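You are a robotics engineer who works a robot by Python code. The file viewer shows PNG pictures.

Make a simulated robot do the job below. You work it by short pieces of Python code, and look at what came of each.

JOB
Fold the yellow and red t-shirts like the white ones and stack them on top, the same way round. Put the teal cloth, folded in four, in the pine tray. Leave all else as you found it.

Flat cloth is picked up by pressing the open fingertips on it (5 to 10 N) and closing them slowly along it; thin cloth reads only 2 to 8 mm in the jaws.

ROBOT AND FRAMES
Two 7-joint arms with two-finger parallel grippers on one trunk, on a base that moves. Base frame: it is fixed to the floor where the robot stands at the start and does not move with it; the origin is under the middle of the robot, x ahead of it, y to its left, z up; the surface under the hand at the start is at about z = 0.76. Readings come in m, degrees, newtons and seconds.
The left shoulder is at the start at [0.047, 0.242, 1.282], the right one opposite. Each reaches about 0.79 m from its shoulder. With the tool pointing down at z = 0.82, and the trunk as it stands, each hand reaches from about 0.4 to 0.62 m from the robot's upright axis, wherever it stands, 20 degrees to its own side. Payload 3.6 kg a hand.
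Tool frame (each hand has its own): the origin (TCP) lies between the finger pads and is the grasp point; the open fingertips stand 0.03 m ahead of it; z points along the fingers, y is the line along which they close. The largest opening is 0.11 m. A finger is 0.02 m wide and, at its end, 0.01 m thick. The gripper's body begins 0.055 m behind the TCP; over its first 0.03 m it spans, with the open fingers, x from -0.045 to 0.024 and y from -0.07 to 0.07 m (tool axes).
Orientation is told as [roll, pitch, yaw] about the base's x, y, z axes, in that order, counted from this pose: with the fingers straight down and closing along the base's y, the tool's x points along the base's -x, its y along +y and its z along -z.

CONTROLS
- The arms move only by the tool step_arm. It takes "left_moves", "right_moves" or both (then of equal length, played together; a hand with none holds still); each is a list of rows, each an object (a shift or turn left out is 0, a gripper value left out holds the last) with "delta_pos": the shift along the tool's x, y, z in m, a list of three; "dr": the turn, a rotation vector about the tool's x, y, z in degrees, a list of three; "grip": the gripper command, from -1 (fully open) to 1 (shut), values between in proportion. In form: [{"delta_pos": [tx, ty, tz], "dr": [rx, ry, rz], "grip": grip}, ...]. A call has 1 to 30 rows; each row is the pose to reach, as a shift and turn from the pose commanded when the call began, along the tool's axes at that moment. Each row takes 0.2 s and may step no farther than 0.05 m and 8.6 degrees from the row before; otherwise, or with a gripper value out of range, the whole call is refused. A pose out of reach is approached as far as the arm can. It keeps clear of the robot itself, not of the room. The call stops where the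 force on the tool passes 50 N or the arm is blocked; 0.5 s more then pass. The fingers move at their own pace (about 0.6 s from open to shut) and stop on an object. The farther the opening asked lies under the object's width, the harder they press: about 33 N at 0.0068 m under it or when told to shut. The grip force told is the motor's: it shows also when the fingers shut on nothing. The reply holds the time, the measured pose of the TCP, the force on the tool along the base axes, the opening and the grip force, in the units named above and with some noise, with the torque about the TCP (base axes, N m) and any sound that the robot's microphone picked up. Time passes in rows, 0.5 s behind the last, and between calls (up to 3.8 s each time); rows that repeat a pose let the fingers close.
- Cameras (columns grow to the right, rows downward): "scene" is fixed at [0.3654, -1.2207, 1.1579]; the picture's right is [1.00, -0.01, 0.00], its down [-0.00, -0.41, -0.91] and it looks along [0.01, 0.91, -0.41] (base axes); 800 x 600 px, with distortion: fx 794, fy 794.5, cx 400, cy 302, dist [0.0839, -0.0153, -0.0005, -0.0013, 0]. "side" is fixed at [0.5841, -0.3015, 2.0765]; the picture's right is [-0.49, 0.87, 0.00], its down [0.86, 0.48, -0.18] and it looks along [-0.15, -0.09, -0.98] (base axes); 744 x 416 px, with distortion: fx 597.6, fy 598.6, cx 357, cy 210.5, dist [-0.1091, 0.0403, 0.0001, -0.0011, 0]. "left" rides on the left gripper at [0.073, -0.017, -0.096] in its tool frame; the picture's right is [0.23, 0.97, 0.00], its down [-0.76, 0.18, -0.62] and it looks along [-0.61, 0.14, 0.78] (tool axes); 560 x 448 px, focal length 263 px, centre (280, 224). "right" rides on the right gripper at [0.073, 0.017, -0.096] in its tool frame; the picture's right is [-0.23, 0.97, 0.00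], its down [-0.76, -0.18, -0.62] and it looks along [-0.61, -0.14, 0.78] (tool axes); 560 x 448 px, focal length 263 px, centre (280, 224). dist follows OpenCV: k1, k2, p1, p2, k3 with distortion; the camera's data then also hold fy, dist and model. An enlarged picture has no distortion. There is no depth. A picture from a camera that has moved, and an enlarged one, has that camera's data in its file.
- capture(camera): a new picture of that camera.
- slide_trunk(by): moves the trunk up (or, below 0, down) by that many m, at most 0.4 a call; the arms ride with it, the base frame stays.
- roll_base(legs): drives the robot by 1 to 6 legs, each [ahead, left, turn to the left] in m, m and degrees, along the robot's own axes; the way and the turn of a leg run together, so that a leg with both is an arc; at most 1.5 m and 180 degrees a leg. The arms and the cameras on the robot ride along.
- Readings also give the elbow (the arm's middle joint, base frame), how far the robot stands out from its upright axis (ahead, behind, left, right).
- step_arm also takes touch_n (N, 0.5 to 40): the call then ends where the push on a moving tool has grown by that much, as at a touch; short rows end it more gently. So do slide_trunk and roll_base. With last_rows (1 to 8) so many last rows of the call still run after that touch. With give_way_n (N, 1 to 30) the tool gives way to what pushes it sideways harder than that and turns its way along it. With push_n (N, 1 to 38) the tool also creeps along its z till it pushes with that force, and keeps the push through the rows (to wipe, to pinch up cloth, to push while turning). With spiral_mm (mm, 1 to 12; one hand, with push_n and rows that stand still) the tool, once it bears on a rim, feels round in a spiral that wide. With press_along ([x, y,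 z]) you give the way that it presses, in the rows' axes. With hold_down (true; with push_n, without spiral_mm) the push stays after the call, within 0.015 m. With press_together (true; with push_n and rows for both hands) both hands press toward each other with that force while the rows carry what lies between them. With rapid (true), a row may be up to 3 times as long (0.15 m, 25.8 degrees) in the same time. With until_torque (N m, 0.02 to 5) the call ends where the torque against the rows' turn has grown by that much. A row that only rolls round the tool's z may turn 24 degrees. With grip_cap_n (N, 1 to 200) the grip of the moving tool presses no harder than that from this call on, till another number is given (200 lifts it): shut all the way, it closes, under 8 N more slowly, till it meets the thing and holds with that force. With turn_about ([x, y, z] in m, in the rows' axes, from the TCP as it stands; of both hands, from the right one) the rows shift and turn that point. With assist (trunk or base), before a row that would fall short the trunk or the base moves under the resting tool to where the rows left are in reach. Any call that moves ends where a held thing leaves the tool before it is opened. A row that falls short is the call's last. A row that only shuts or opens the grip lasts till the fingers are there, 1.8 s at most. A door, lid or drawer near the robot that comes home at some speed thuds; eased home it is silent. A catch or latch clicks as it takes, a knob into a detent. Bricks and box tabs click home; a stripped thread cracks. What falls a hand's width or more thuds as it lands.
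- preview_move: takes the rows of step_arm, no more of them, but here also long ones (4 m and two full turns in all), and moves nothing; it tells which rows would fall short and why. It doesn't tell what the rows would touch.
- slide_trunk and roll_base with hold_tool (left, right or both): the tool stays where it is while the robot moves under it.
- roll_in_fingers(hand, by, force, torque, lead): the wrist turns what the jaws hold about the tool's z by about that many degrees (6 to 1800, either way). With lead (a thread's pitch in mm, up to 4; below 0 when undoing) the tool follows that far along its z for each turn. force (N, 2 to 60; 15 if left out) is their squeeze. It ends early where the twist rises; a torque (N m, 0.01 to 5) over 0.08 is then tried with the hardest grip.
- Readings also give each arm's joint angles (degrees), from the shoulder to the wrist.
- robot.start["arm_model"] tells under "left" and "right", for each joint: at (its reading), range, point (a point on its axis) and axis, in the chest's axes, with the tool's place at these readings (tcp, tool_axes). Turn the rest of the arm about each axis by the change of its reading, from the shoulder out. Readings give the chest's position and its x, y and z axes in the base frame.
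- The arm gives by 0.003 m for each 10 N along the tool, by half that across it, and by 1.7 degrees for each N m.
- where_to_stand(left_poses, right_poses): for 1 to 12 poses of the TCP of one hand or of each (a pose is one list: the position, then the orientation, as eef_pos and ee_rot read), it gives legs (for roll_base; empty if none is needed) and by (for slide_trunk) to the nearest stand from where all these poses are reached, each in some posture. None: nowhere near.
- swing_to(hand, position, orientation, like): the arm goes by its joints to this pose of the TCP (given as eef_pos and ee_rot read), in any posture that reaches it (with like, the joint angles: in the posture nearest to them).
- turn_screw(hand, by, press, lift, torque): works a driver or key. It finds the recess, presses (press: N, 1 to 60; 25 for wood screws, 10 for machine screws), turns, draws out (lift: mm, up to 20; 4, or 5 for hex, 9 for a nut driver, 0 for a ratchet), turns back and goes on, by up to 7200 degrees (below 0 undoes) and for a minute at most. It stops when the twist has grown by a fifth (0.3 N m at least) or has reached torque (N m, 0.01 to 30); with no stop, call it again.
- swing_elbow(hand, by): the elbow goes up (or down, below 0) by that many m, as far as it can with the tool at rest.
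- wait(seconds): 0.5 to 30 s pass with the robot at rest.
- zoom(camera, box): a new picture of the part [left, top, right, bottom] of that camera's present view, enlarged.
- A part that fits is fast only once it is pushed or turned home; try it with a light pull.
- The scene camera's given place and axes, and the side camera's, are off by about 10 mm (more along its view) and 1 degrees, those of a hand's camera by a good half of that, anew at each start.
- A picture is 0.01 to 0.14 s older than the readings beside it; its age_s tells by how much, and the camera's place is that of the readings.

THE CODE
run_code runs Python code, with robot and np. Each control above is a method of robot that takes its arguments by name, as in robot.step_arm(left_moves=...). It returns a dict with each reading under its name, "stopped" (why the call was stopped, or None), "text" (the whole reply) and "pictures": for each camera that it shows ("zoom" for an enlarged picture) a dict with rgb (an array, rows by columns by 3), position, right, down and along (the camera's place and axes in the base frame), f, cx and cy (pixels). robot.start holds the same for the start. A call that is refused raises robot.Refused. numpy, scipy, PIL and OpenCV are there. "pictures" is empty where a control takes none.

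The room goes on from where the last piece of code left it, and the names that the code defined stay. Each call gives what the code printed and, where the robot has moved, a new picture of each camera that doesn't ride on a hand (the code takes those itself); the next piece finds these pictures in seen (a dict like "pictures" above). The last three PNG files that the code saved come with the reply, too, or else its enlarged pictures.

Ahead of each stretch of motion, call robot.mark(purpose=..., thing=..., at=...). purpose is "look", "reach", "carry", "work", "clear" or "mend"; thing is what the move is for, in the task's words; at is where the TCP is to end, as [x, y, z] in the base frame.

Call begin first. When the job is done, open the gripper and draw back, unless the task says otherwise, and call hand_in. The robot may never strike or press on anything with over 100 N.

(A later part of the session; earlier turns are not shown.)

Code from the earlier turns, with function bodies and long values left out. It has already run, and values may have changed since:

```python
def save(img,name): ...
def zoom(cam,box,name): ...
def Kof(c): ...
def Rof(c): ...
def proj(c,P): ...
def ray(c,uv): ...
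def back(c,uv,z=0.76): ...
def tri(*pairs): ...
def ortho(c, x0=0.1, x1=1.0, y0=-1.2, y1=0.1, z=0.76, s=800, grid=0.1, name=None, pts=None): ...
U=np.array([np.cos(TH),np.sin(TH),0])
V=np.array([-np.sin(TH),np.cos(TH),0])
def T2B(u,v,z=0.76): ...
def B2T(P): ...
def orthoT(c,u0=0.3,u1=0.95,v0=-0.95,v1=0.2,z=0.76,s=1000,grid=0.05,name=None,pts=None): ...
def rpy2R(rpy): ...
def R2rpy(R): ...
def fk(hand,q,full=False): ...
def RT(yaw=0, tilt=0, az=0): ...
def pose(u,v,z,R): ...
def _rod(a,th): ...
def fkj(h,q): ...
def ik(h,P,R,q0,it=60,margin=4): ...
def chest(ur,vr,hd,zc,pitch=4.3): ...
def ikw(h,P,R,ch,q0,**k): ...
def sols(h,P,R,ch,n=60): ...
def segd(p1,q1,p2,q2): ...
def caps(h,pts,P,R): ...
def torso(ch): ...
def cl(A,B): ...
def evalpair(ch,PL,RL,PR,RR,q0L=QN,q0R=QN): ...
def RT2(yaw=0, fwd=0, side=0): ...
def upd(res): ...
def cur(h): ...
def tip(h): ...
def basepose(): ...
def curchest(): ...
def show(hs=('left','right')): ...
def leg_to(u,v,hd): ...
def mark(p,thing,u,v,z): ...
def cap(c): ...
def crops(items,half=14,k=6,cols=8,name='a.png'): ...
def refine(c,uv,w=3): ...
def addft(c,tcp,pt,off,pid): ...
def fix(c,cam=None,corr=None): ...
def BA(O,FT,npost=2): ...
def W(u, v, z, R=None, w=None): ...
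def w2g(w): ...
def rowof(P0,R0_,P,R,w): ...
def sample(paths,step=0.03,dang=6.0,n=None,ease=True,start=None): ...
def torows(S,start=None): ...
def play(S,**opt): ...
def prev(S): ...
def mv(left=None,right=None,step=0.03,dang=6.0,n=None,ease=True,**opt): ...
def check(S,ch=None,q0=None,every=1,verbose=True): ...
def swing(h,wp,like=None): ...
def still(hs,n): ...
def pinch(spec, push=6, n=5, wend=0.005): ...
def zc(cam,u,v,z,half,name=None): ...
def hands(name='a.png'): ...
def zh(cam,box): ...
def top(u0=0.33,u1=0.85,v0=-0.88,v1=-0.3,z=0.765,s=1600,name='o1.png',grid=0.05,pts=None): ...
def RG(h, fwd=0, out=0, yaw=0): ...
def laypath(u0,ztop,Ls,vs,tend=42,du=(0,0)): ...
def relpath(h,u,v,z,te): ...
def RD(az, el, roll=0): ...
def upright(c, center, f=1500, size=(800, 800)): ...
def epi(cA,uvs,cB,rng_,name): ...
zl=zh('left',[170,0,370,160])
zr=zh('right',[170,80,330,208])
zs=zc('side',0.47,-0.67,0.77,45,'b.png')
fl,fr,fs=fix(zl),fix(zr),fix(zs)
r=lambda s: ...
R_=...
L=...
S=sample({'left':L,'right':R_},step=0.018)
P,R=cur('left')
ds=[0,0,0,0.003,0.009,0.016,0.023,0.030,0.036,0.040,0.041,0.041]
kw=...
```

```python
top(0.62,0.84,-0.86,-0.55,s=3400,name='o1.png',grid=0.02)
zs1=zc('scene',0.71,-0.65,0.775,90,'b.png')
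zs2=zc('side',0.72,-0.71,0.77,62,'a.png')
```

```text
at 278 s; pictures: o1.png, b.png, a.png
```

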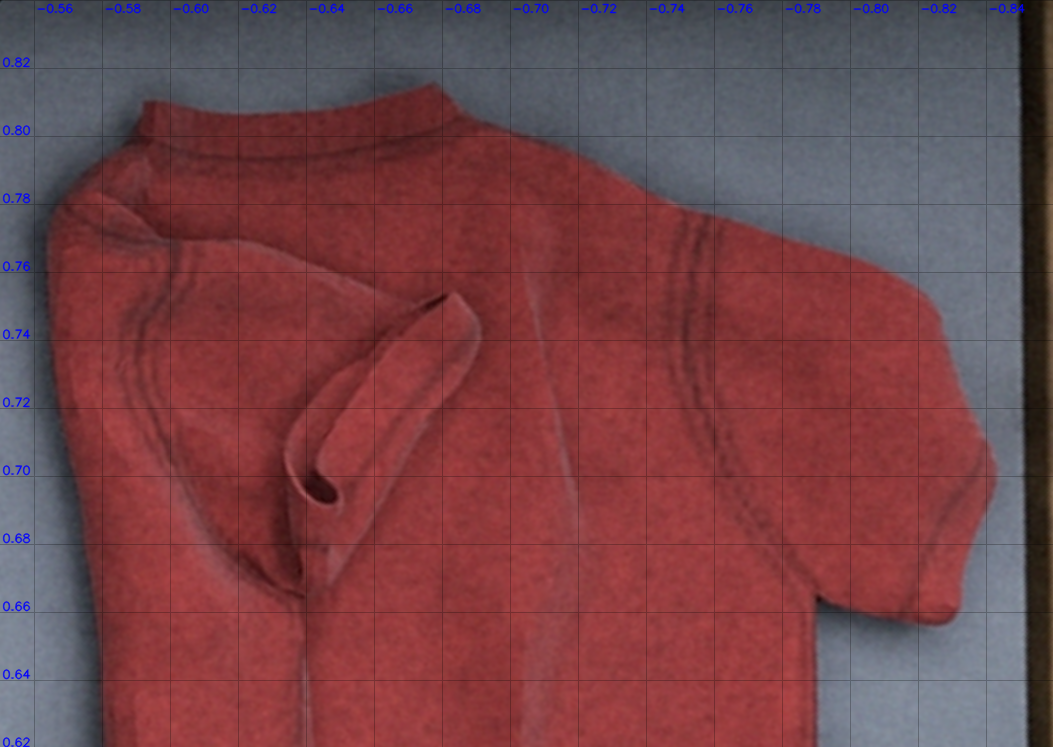

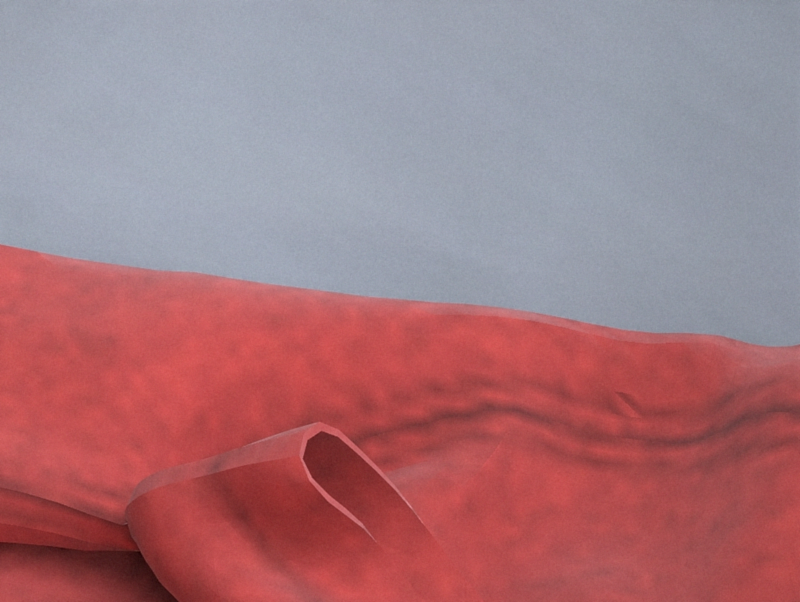

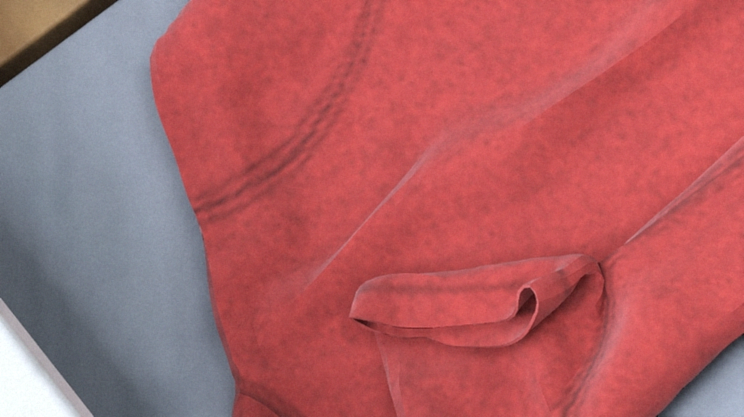

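```python
R_=[W(0.474,-0.762,0.79,RT2(0,2,17)),W(0.60,-0.70,0.825,RT2(3,12,15)),W(0.712,-0.630,0.812,RT2(5,22,15)),W(0.719,-0.624,0.784,RT2(5,22,15)),W(0.697,-0.663,0.782,RT2(5,22,15)),W(0.675,-0.705,0.781,RT2(4,21,12)),W(0.685,-0.76,0.803,RT2(2,20,5),0.015),W(0.703,-0.808,0.80,RT2(0,20,0),0.036)]
L=[W(0.464,-0.597,0.79,RT2(0,0,-18)),W(0.459,-0.60,0.80,RT2(0,0,-20)),W(0.457,-0.61,0.803,RT2(0,0,-20)),W(0.457,-0.615,0.803,RT2(0,0,-20)),W(0.457,-0.635,0.803,RT2(0,0,-19)),W(0.457,-0.67,0.803,RT2(0,0,-16)),W(0.459,-0.73,0.803,RT2(0,0,-8),0.015),W(0.462,-0.775,0.798,RT2(0,0,0),0.036)]
S=sample({'left':L,'right':R_},step=0.026)
print(len(S['left']),prev(S)); print(check(S,every=2))
```

```text
26 every row is in reach
0 eL 0.000 eR 0.000 arm 0.078 tor 0.070 sill 0.318 [  81.   24. -109.  114.   78.  -65.  116.] [ 65.  56. -90. 123.  84. -71.  87.]
2 eL 0.000 eR 0.000 arm 0.076 tor 0.067 sill 0.319 [  84.   25. -108.  116.   82.  -67.  117.] [ 67.  56. -90. 126.  84. -74.  91.]
4 eL 0.000 eR 0.000 arm 0.069 tor 0.065 sill 0.304 [  84.   25. -108.  117.   82.  -67.  117.] [ 70.  54. -89. 125.  85. -76.  94.]
6 eL 0.000 eR 0.000 arm 0.061 tor 0.063 sill 0.263 [  85.   26. -108.  118.   82.  -67.  117.] [ 74.  47. -87. 118.  86. -79.  94.]
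8 eL 0.000 eR 0.000 arm 0.057 tor 0.061 sill 0.219 [  84.   26. -107.  119.   81.  -66.  117.] [ 76.  39. -86. 109.  85. -79.  93.]
10 eL 0.000 eR 0.000 arm 0.046 tor 0.059 sill 0.176 [  84.   26. -107.  119.   81.  -66.  118.] [ 76.  31. -85.  98.  82. -78.  89.]
12 eL 0.000 eR 0.000 arm 0.059 tor 0.058 sill 0.133 [  85.   25. -107.  119.   81.  -67.  118.] [ 76.  23. -84.  85.  78. -74.  85.]
14 eL 0.000 eR 0.000 arm 0.075 tor 0.057 sill 0.111 [  84.   24. -107.  118.   81.  -67.  119.] [ 74.  17. -85.  76.  72. -69.  80.]
16 eL 0.000 eR 0.000 arm 0.062 tor 0.057 sill 0.130 [  85.   19. -107.  115.   83.  -68.  121.] [ 72.  24. -85.  84.  70. -68.  82.]
18 eL 0.000 eR 0.000 arm 0.041 tor 0.061 sill 0.153 [  86.   10. -107.  108.   87.  -72.  124.] [ 72.  32. -86.  92.  71. -71.  84.]
20 eL 0.000 eR 0.000 arm 0.036 tor 0.082 sill 0.148 [  88.   -4. -107.   95.   96.  -78.  125.] [ 75.  36. -87.  93.  76. -78.  84.]
22 eL 0.000 eR 0.000 arm 0.045 tor 0.096 sill 0.138 [  88.  -15. -108.   82.  105.  -83.  124.] [ 77.  37. -87.  91.  78. -79.  82.]
24 eL 0.000 eR 0.000 arm 0.044 tor 0.090 sill 0.131 [  81.  -19. -102.   73.  104.  -95.  124.] [ 77.  38. -87.  89.  78. -79.  80.]
25 eL 0.000 eR 0.000 arm 0.043 tor 0.088 sill 0.130 [  76.  -19.  -97.   72.  101. -102.  125.] [ 77.  38. -87.  89.  78. -79.  80.]
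{'e': 0.0, 'arm': 0.036, 'tor': 0.057, 'sill': 0.111}
at 278 s; pictures: scene, side
```

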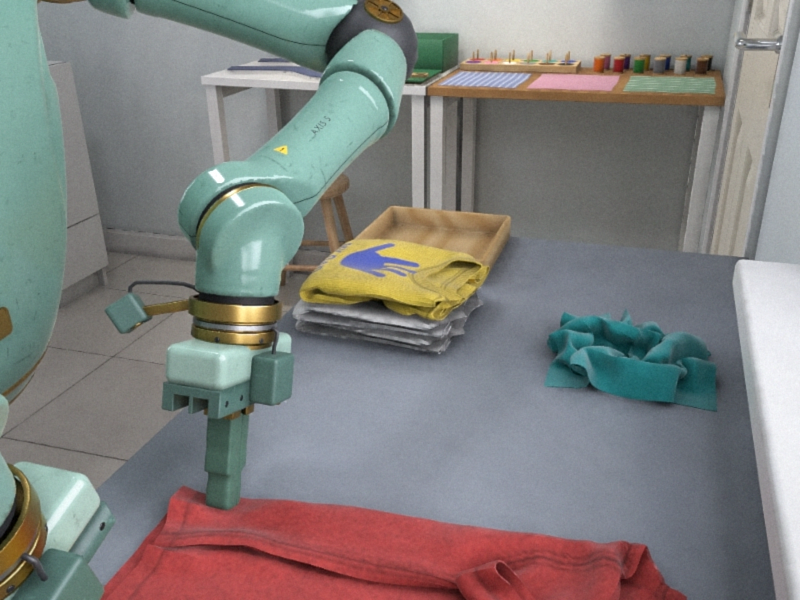

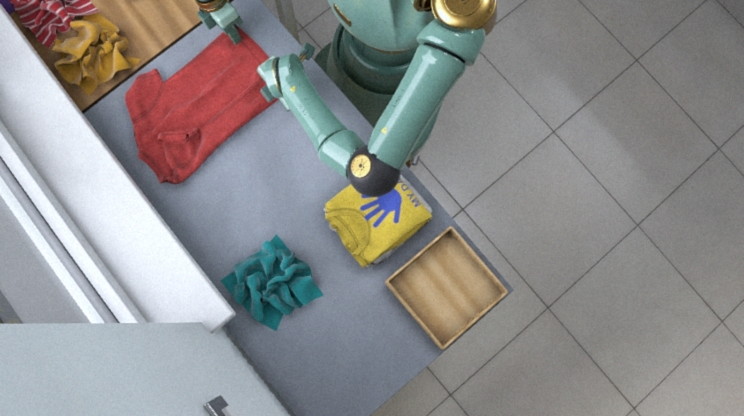

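```python
print([j['range'] for j in robot.start['arm_model']['left']['joints']] if 'joints' in robot.start['arm_model']['left'] else robot.start['arm_model']['left'])
L2=[W(0.462,-0.777,0.762,RT2(0,0,0))]+[W(0.462,-0.762,0.785,RT2(0,0,-8)),W(0.461,-0.745,0.79,RT2(0,0,-20)),W(0.46,-0.731,0.775,RT2(0,0,-32))]
R2=[W(0.705,-0.811,0.762,RT2(0,20,0))]+[W(0.704,-0.785,0.825,RT2(2,20,-3)),W(0.701,-0.735,0.835,RT2(4,21,-7)),W(0.698,-0.689,0.778,RT2(6,22,-10))]
S3=sample({'left':L+L2,'right':R_+R2},step=0.026)
print(prev(S3)); print(check(S3,every=100,verbose=False))
S4=sample({'left':L2,'right':R2},step=0.026,start={'left':L[-1],'right':R_[-1]})
print(check(S4,q0={'left':[76,-19,-97,72,101,-102,125],'right':[77,38,-87,89,78,-79,80]},every=2))
```

```text
{'at': [59.81, 7.22, -72.29, 105.48, 112.41, -140.45, 141.47], 'range': [[-66.0, 170.0], [-23.0, 147.0], [-147.0, 147.0], [2.0, 144.0], [-164.0, 164.0], [-164.0, 164.0], [-172.0, 172.0]], 'point': [[0.0195, 0.1739, 0.0002], [0.0195, 0.242, 0.0002], [0.0998, 0.2537, -0.0465], [0.2946, 0.2536, -0.1494], [0.3223, 0.1627, -0.1316], [0.3259, -0.0222, -0.0672], [0.3304, -0.0221, -0.122]], 'axis': [[0.0, -1.0, 0.0002], [0.5025, 0.0002, 0.8646], [-0.8577, -0.1255, 0.4985], [-0.4456, -0.302, -0.8427], [-0.0181, 0.9442, -0.3288], [-0.5784, 0.6771, 0.455], [-0.0831, -0.0019, 0.9965]], 'slides': [False, False, False, False, False, False, False], 'tcp': [0.3417, -0.0218, -0.2565], 'tool_axes': [[-0.9965, 0.0013, -0.0831], [0.0011, 1.0, 0.002], [0.0831, 0.0019, -0.9965]]}
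every row is in reach
{'e': 0.0, 'arm': 0.041, 'tor': 0.07, 'sill': 0.132}
0 eL 0.000 eR 0.000 arm 0.043 tor 0.085 sill 0.128 [  73.  -19.  -94.   71.   98. -104.  124.] [ 76.  38. -87.  88.  77. -78.  79.]
2 eL 0.000 eR 0.000 arm 0.044 tor 0.076 sill 0.123 [  65.  -19.  -90.   68.   89. -105.  121.] [ 73.  36. -88.  84.  74. -74.  77.]
4 eL 0.000 eR 0.000 arm 0.051 tor 0.089 sill 0.124 [  66.  -12.  -88.   79.   89. -103.  123.] [ 79.  35. -88.  89.  80. -85.  82.]
6 eL 0.000 eR 0.000 arm 0.047 tor 0.094 sill 0.123 [ 63.  -3. -86.  91.  83. -96. 120.] [ 82.  29. -90.  89.  81. -92.  88.]
8 eL 0.000 eR 0.000 arm 0.043 tor 0.080 sill 0.127 [ 58.   5. -83.  99.  76. -86. 113.] [ 82.  21. -92.  85.  80. -96.  92.]
10 eL 0.000 eR 0.000 arm 0.041 tor 0.076 sill 0.132 [ 54.  10. -81. 101.  71. -78. 106.] [ 78.  16. -94.  79.  75. -93.  91.]
11 eL 0.000 eR 0.000 arm 0.041 tor 0.076 sill 0.132 [ 53.  11. -81. 101.  70. -76. 105.] [ 78.  15. -94.  78.  74. -92.  91.]
{'e': 0.0, 'arm': 0.041, 'tor': 0.076, 'sill': 0.123}
at 278 s; pictures: scene, side
```

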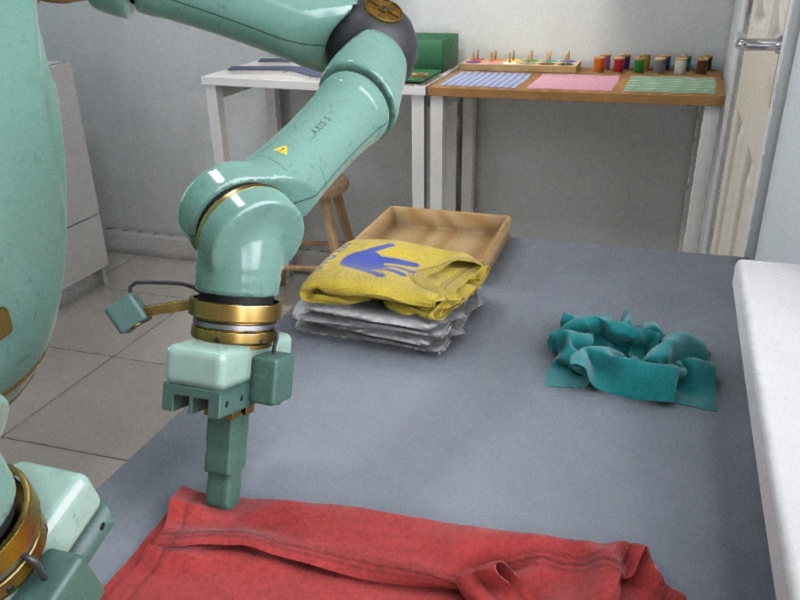

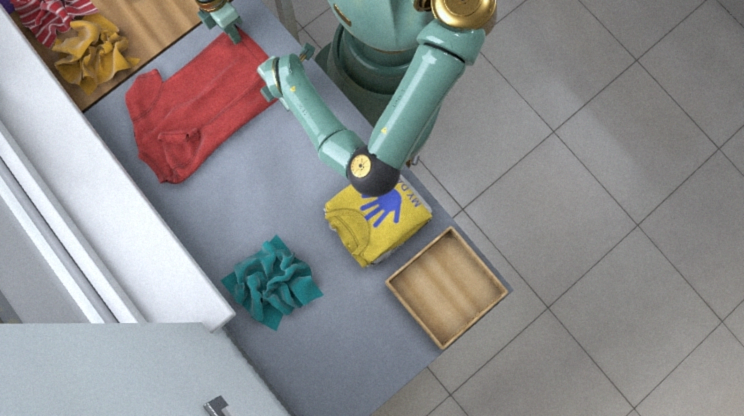

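```python
mark('reach','red t-shirt',0.693,-0.808,0.828)
play(S); show(['left','right'])
top(0.36,0.86,-0.88,-0.42,s=2000,name='o1.png')
a,b=hands('a.png')
ia=orthoT(fix(a),0.40,0.54,-0.86,-0.70,z=0.766,s=3500,grid=0.02); ib=orthoT(fix(b),0.63,0.77,-0.87,-0.71,z=0.766,s=3500,grid=0.02)
save(np.hstack([ia,ib]),'b.png')
```

```text
t 283.2 stopped None base [ 0.114 -0.602 -0.1  ] chest z 1.1723
  left tip [ 0.462 -0.775  0.795] rot [0.0, 0.1, -20.3] F [-0.2, 0.1, 0.0] w 0.0358 gf 0.0 q [  87.  -21. -108.   72.  108.  -88.  122.]
  right tip [ 0.704 -0.808  0.799] rot [0.2, -20.2, -20.4] F [0.0, -0.1, 0.3] w 0.036 gf 0.0 q [ 77.  38. -88.  89.  78. -79.  80.]
at 283 s; pictures: scene, side, o1.png, a.png, b.png
```

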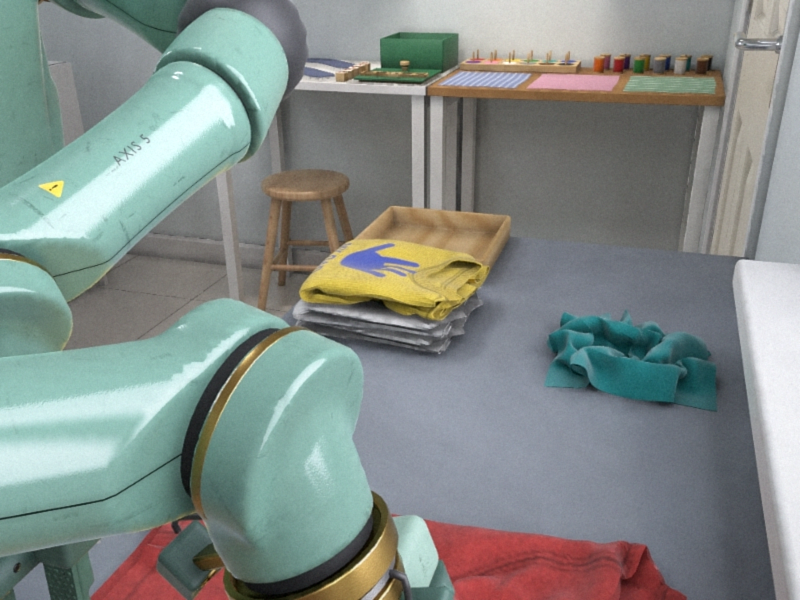

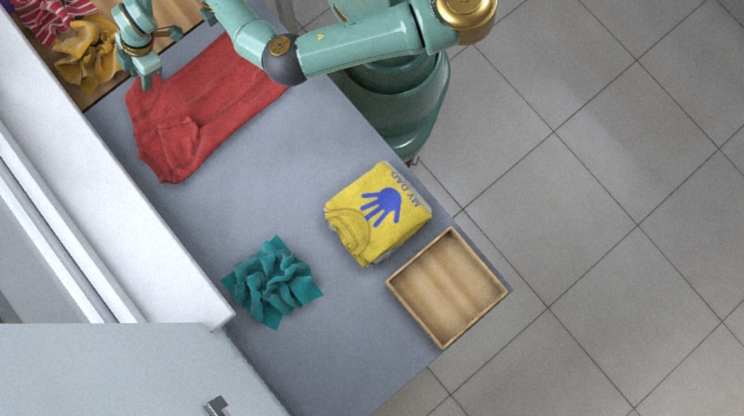

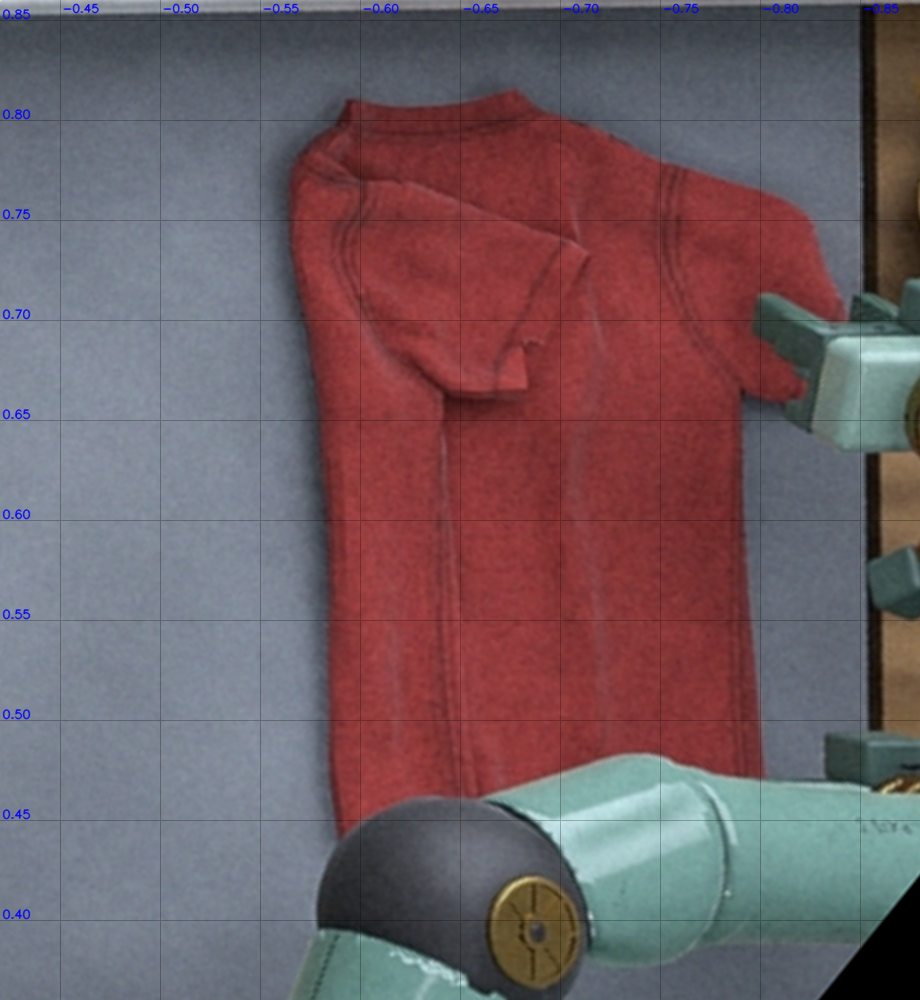

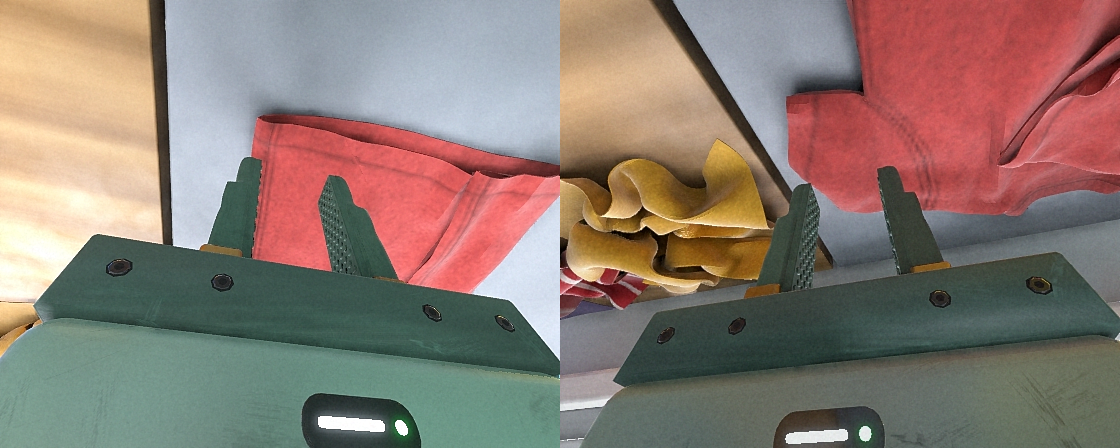

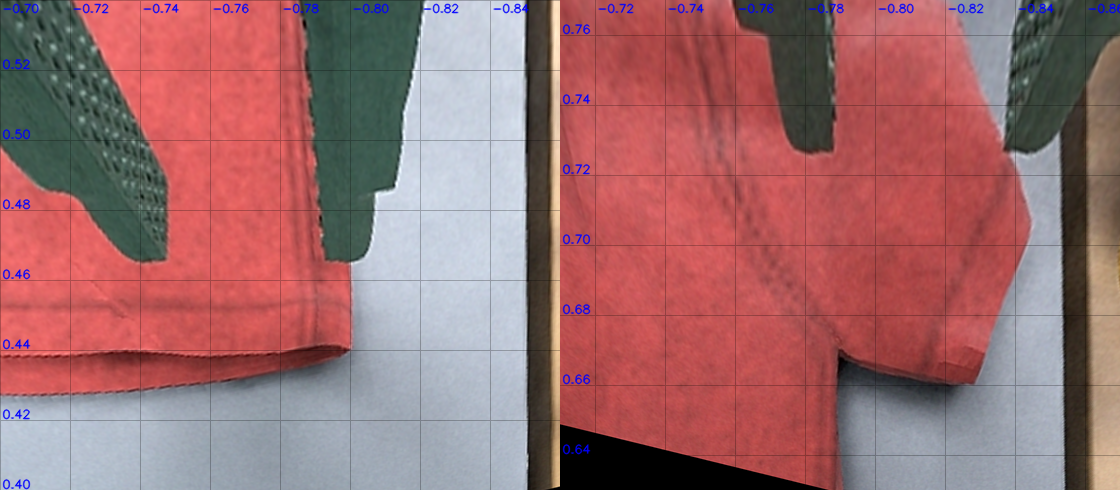

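```python
mark('reach','red t-shirt',0.698,-0.80,0.793)
mv(left=[W(0.456,-0.7745,0.769,RT2(0,0,0),0.033)],right=[W(0.708,-0.8135,0.772,RT2(0,20,0),0.033)],step=0.015)
upd(robot.step_arm(**still(['left','right'],5),push_n=6)); show(['left','right'])
a,b=hands('b.png')
```

```text
t 285.8 stopped None base [ 0.114 -0.602 -0.1  ] chest z 1.1738
  left tip [ 0.456 -0.774  0.763] rot [0.0, 0.0, -20.3] F [0.5, 1.7, 7.6] w 0.0359 gf 0.1 q [  81.  -22. -109.   69.  104.  -86.  120.]
  right tip [ 0.709 -0.813  0.768] rot [-0.1, -19.7, -20.3] F [-1.0, 0.4, 4.9] w 0.036 gf 0.0 q [ 74.  36. -88.  83.  75. -74.  76.]
at 286 s; pictures: scene, side, b.png
```

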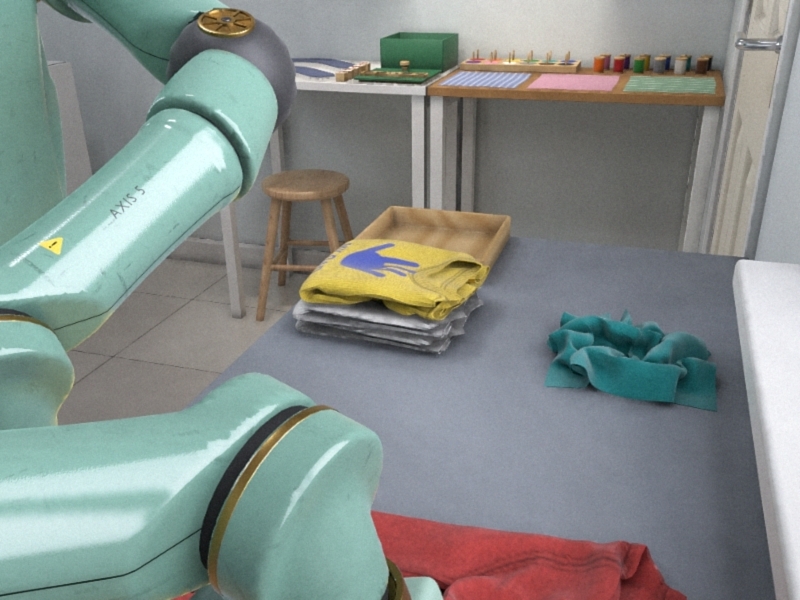

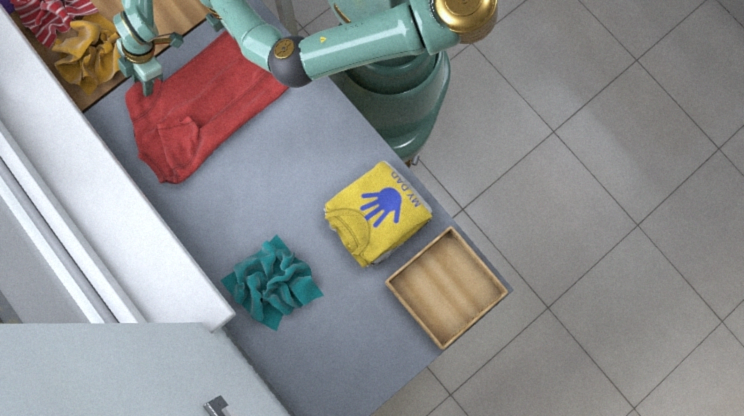

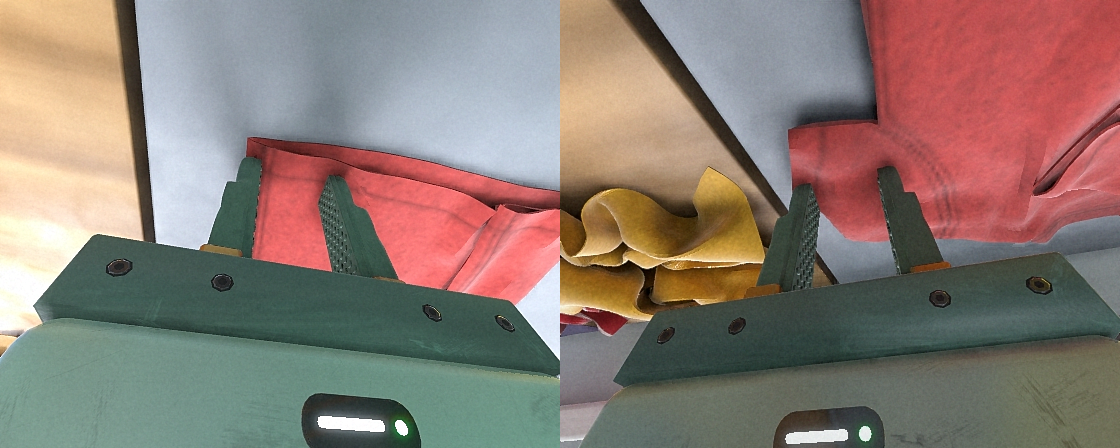

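```python
pinch({'left':V,'right':V},push=6,n=5); show(['left','right'])
a,b=hands('b.png')
top(0.36,0.86,-0.88,-0.42,s=2000,name='o1.png')
```

```text
t 287.6 stopped None base [ 0.114 -0.602 -0.1  ] chest z 1.1736
  left tip [ 0.456 -0.76   0.763] rot [0.1, 0.1, -20.4] F [0.0, -2.0, 5.4] w 0.0042 gf 7.3 q [  82.  -19. -110.   73.  103.  -86.  122.]
  right tip [ 0.71  -0.799  0.769] rot [-0.1, -19.7, -20.6] F [-1.1, -0.8, 5.9] w 0.005 gf 32.6 q [ 74.  34. -88.  82.  75. -76.  78.]
at 288 s; pictures: scene, side, b.png, o1.png
```

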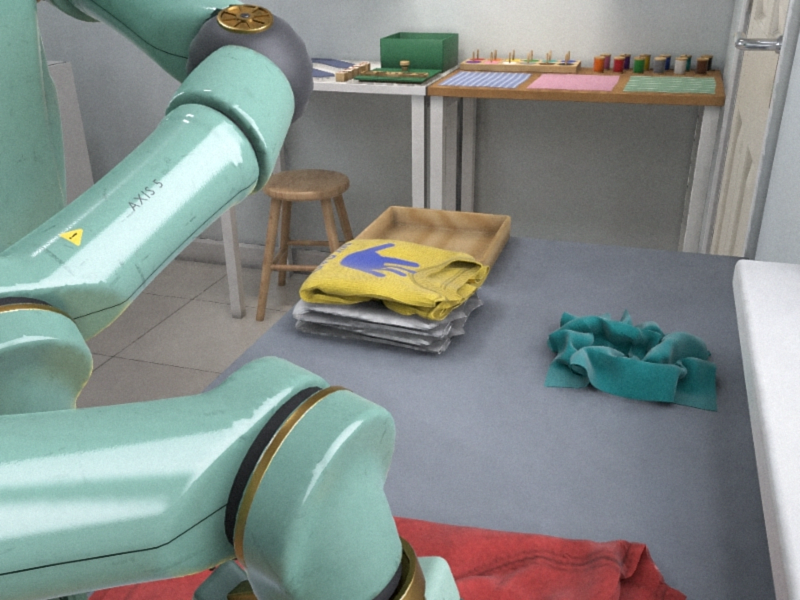

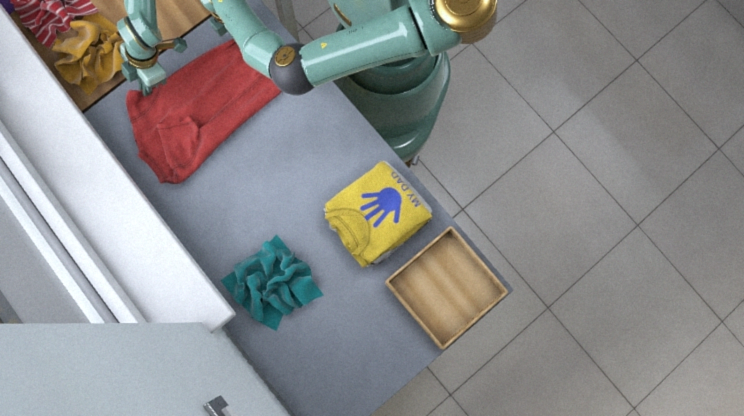

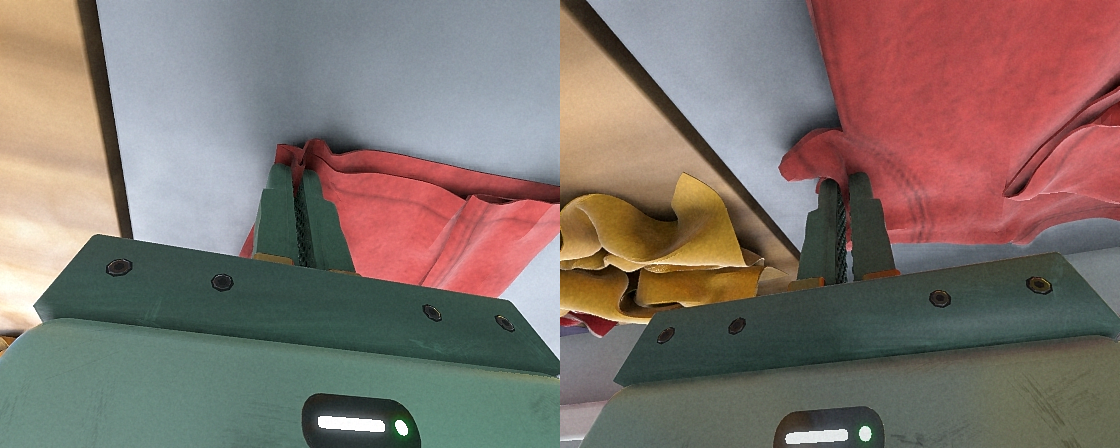

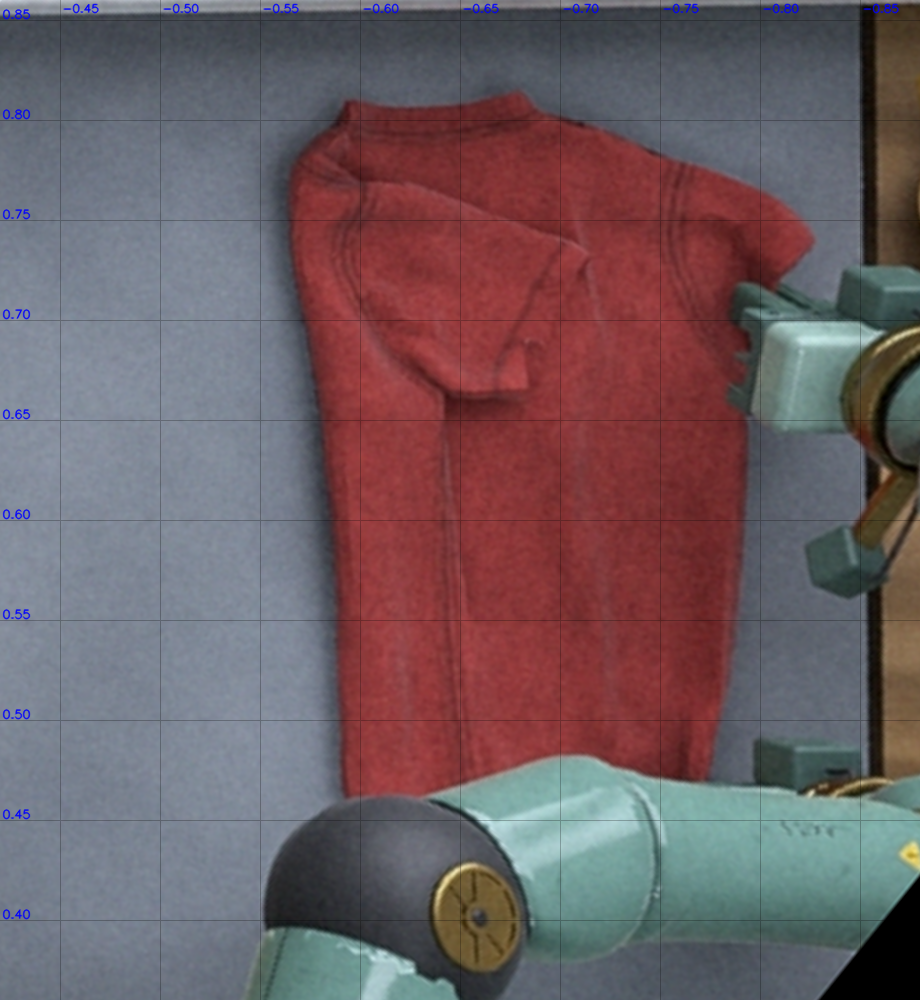

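```python
L2=[W(0.456,-0.755,0.775,RT2(0,0,-5)),W(0.456,-0.744,0.789,RT2(0,0,-14)),W(0.456,-0.734,0.791,RT2(0,0,-23)),W(0.456,-0.731,0.784,RT2(0,0,-29)),W(0.456,-0.733,0.776,RT2(0,0,-32))]
R2=[W(0.709,-0.792,0.797,RT2(1,20,-2)),W(0.708,-0.765,0.821,RT2(2,20,-6)),W(0.706,-0.728,0.823,RT2(4,21,-11)),W(0.704,-0.701,0.804,RT2(5,22,-15)),W(0.703,-0.692,0.780,RT2(6,22,-18))]
S=sample({'left':L2,'right':R2},step=0.016)
print(len(S['left']),prev(S)); print(check(S,every=2,verbose=False))
mark('work','red t-shirt',0.692,-0.683,0.806)
play(S); show(['left','right'])
top(0.36,0.86,-0.88,-0.42,s=2000,name='o1.png')
a,b=hands('a.png')
ia=orthoT(fix(a),0.40,0.56,-0.80,-0.62,z=0.768,s=3200,grid=0.02); ib=orthoT(fix(b),0.56,0.72,-0.80,-0.62,z=0.768,s=3200,grid=0.02)
save(np.hstack([ia,ib]),'b.png')
```

```text
14 every row is in reach
{'e': 0.0, 'arm': 0.051, 'tor': 0.072, 'sill': 0.118}
t 290.9 stopped None base [ 0.114 -0.602 -0.1  ] chest z 1.1738
  left tip [ 0.456 -0.731  0.774] rot [-31.9, -0.1, -20.4] F [-0.3, -0.2, 0.4] w 0.004 gf 7.8 q [  73.   10. -103.  102.   70.  -56.  115.]
  right tip [ 0.702 -0.691  0.778] rot [-21.4, -19.0, -6.6] F [-0.1, -0.1, 1.0] w 0.0048 gf 33.3 q [ 78.  10. -96.  72.  75. -99.  92.]
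Traceback (most recent call last):
  File "code109", line 10, in <module>
    save(np.hstack([ia,ib]),'b.png')
         ~~~~~~~~~^^^^^^^^^
ValueError: all the input array dimensions except for the concatenation axis must match exactly, but along dimension 0, the array at index 0 has size 512 and the array at index 1 has size 511
at 291 s; pictures: scene, side, o1.png, a.png
```

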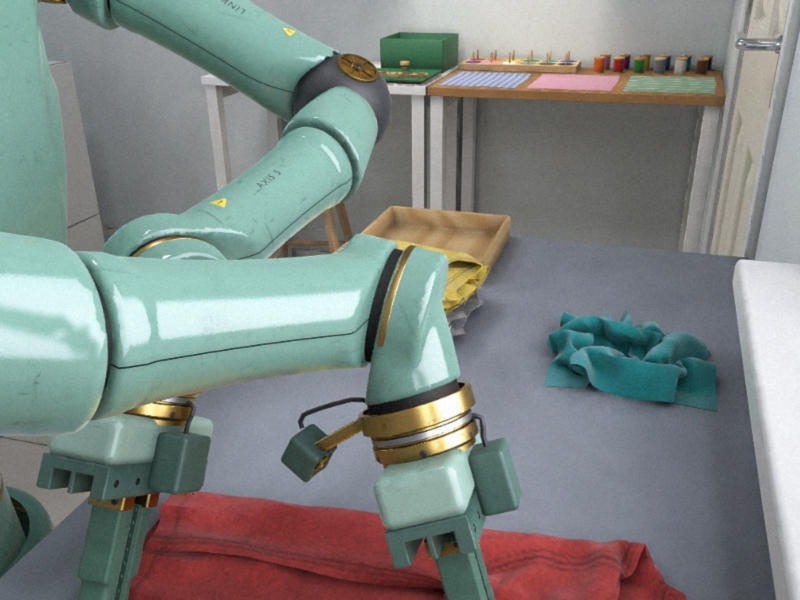

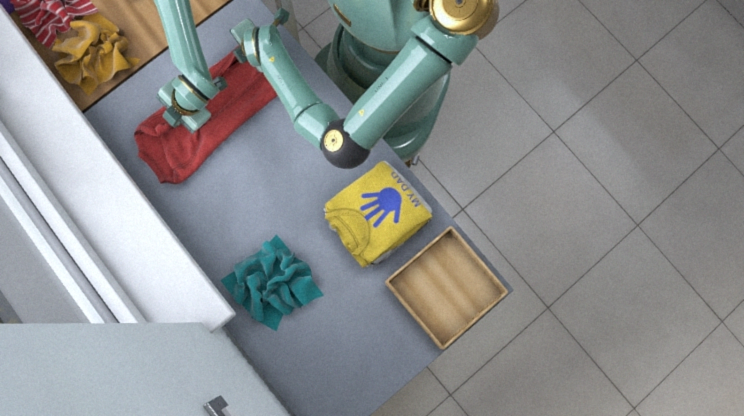

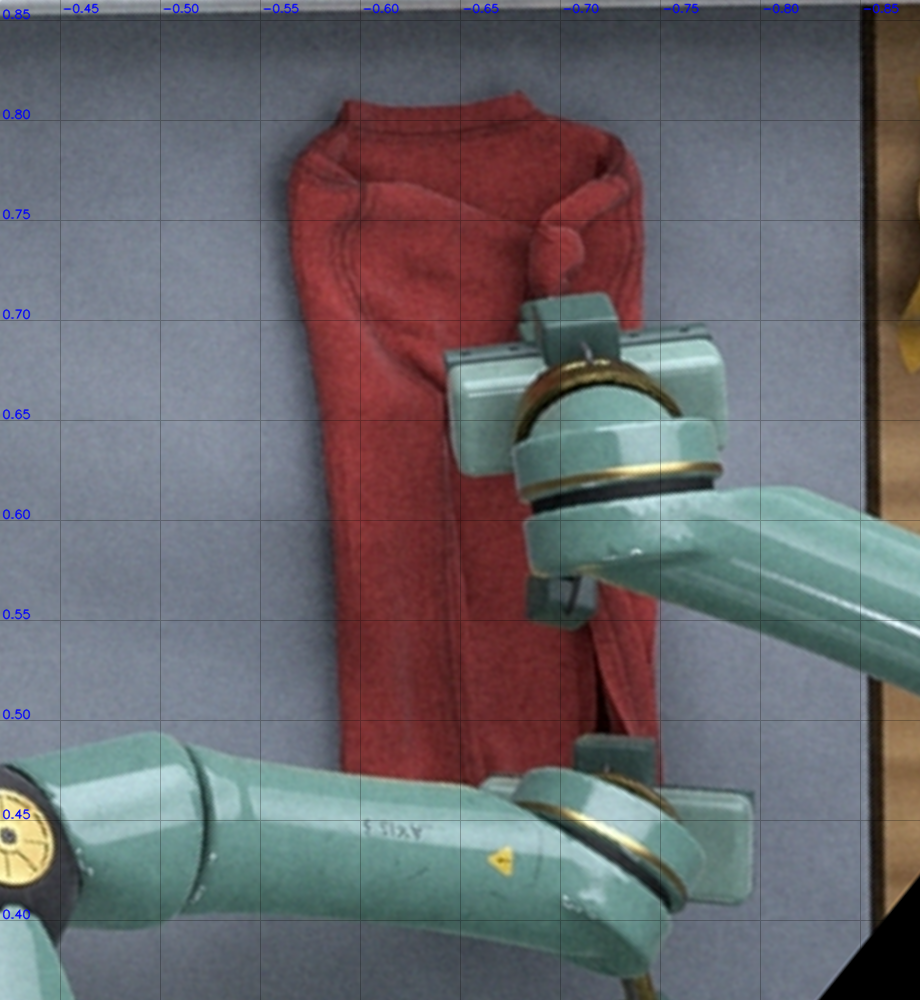

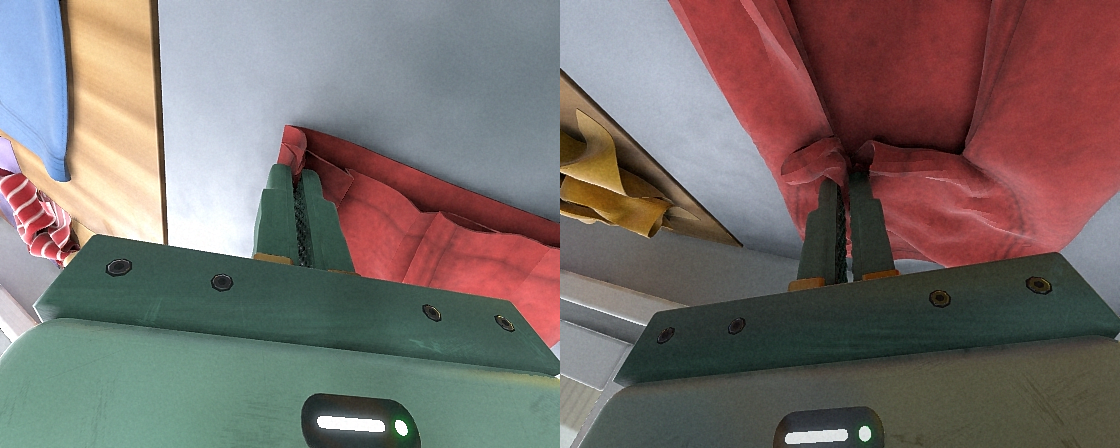

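```python
L=[W(0.456,-0.737,0.780,RT2(0,0,-24),0.018),W(0.456,-0.741,0.778,RT2(0,0,-8),0.030),W(0.456,-0.732,0.776,RT2(0,0,2),0.030),W(0.456,-0.70,0.776,RT2(0,0,6),0.030),W(0.456,-0.668,0.778,RT2(0,0,6),0.030),W(0.452,-0.64,0.805,RT2(-5,0,3),0.030)]
R_=[W(0.703,-0.700,0.786,RT2(6,22,-13),0.022),W(0.703,-0.709,0.786,RT2(6,22,-2),0.040),W(0.703,-0.695,0.786,RT2(6,22,6),0.040),W(0.701,-0.65,0.787,RT2(6,22,8),0.034),W(0.699,-0.605,0.788,RT2(6,22,8),0.030),W(0.69,-0.605,0.82,RT2(6,21,8),0.030)]
S=sample({'left':L,'right':R_},step=0.016)
print(len(S['left']),prev(S)); print(check(S,every=2,verbose=False))
```

```text
18 every row is in reach
{'e': 0.0, 'arm': 0.01, 'tor': 0.056, 'sill': 0.127}
at 291 s; pictures: scene, side
```

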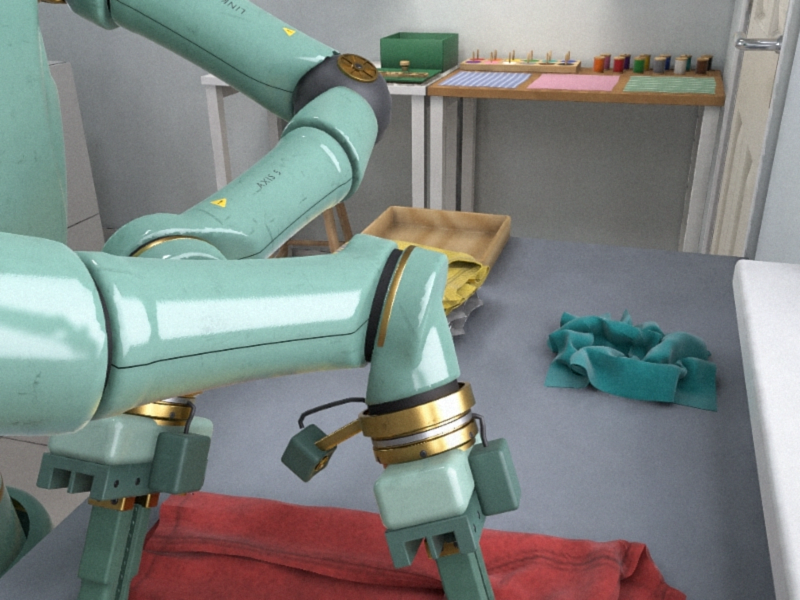

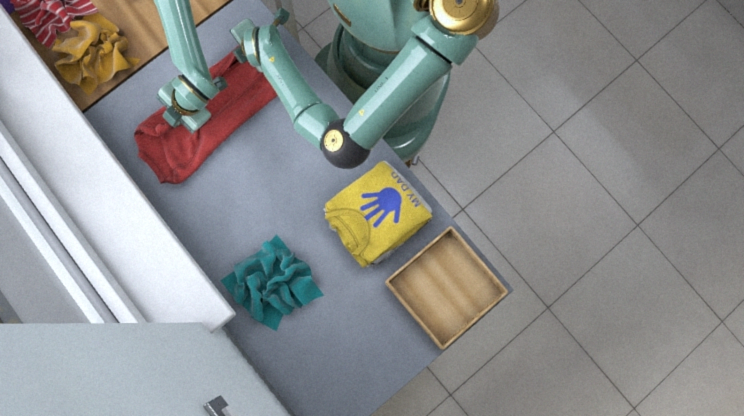

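```python
L=[W(0.456,-0.737,0.780,RT2(0,1,-24),0.018),W(0.457,-0.741,0.779,RT2(0,4,-9),0.030),W(0.458,-0.732,0.777,RT2(0,7,0),0.030),W(0.459,-0.70,0.777,RT2(0,8,2),0.030),W(0.459,-0.666,0.779,RT2(0,8,2),0.030),W(0.452,-0.63,0.805,RT2(-5,6,-2),0.030)]
R_=[W(0.703,-0.700,0.786,RT2(6,20,-13),0.022),W(0.702,-0.709,0.785,RT2(6,17,-2),0.040),W(0.702,-0.695,0.785,RT2(6,15,4),0.040),W(0.70,-0.65,0.786,RT2(6,15,6),0.034),W(0.698,-0.605,0.787,RT2(6,15,6),0.030),W(0.69,-0.61,0.82,RT2(6,15,6),0.030)]
S=sample({'left':L,'right':R_},step=0.016)
print(len(S['left']),prev(S)); print(check(S,every=2))
```

```text
18 every row is in reach
0 eL 0.000 eR 0.000 arm 0.050 tor 0.073 sill 0.128 [  73.    9. -103.  101.   71.  -57.  115.] [ 78.  11. -96.  73.  75. -99.  91.]
2 eL 0.000 eR 0.000 arm 0.054 tor 0.075 sill 0.125 [  77.    4. -104.   99.   76.  -65.  121.] [ 79.  14. -94.  75.  77. -97.  89.]
4 eL 0.000 eR 0.000 arm 0.057 tor 0.083 sill 0.121 [  81.   -5. -106.   94.   85.  -76.  127.] [ 78.  19. -90.  78.  79. -89.  84.]
6 eL 0.000 eR 0.000 arm 0.056 tor 0.085 sill 0.116 [  85.  -13. -110.   87.   94.  -86.  132.] [ 76.  22. -87.  78.  82. -83.  78.]
8 eL 0.000 eR 0.000 arm 0.054 tor 0.082 sill 0.115 [  86.  -12. -112.   89.   96.  -89.  134.] [ 76.  19. -86.  76.  82. -82.  78.]
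10 eL 0.000 eR 0.000 arm 0.052 tor 0.072 sill 0.117 [  87.   -9. -113.   94.   95.  -89.  136.] [ 76.  14. -86.  72.  82. -82.  80.]
12 eL 0.000 eR 0.000 arm 0.050 tor 0.062 sill 0.118 [  88.   -5. -113.   99.   94.  -89.  137.] [ 76.   9. -86.  68.  81. -82.  82.]
14 eL 0.000 eR 0.000 arm 0.066 tor 0.049 sill 0.125 [  90.    1. -113.  106.   92.  -87.  135.] [ 77.  10. -86.  71.  83. -84.  84.]
16 eL 0.000 eR 0.000 arm 0.068 tor 0.041 sill 0.133 [  91.    5. -112.  111.   92.  -87.  133.] [ 79.  11. -86.  75.  85. -87.  86.]
17 eL 0.000 eR 0.000 arm 0.067 tor 0.040 sill 0.134 [  91.    5. -112.  112.   93.  -87.  133.] [ 79.  12. -86.  75.  85. -87.  86.]
{'e': 0.0, 'arm': 0.05, 'tor': 0.04, 'sill': 0.115}
at 291 s; pictures: scene, side
```

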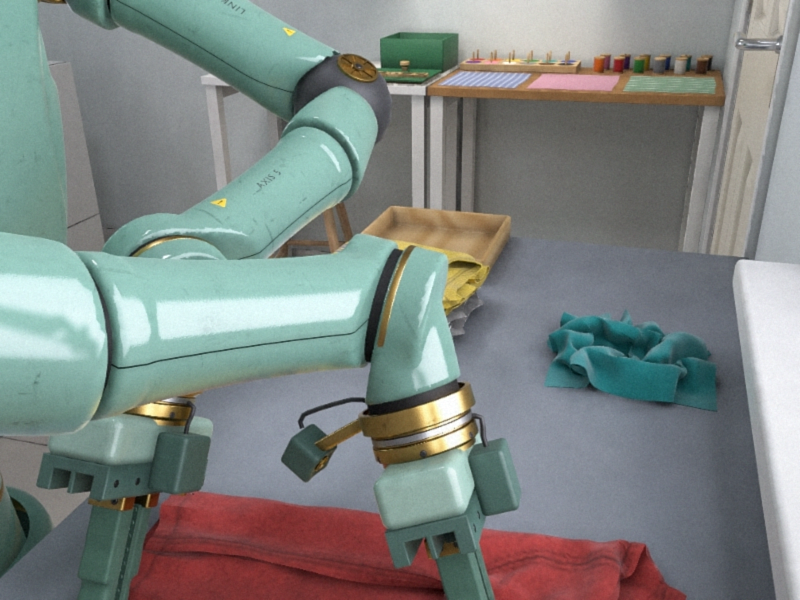

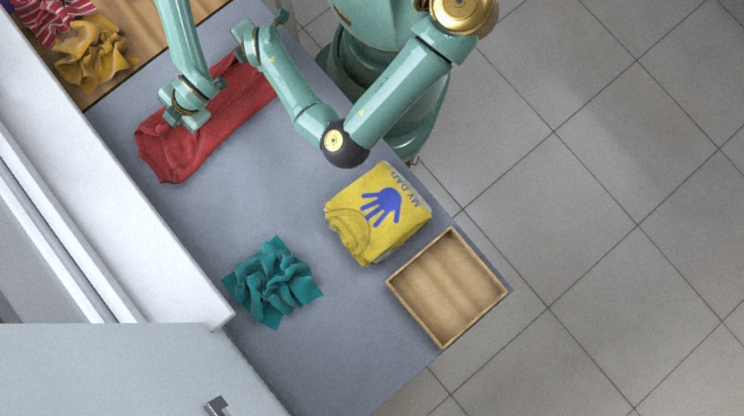

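```python
mark('work','red t-shirt',0.69,-0.61,0.815)
S1=sample({'left':L[:2],'right':R_[:2]},step=0.016)
play(S1); show(['left','right'])
zl=zh('left',[200,80,440,272]); zr=zh('right',[160,80,400,272])
save(np.hstack([zl['rgb'],zr['rgb']]),'a.png')
```

```text
t 292.5 stopped None base [ 0.114 -0.602 -0.1  ] chest z 1.1734
  left tip [ 0.457 -0.741  0.779] rot [-9.0, -4.0, -19.3] F [0.1, 0.0, 0.6] w 0.0287 gf 0.0 q [  83.   -8. -108.   91.   90.  -80.  129.]
  right tip [ 0.702 -0.709  0.785] rot [-4.0, -16.3, -13.5] F [0.3, 0.3, 0.1] w 0.0379 gf 0.2 q [ 78.  21. -90.  78.  81. -86.  82.]
at 293 s; pictures: scene, side, a.png
```

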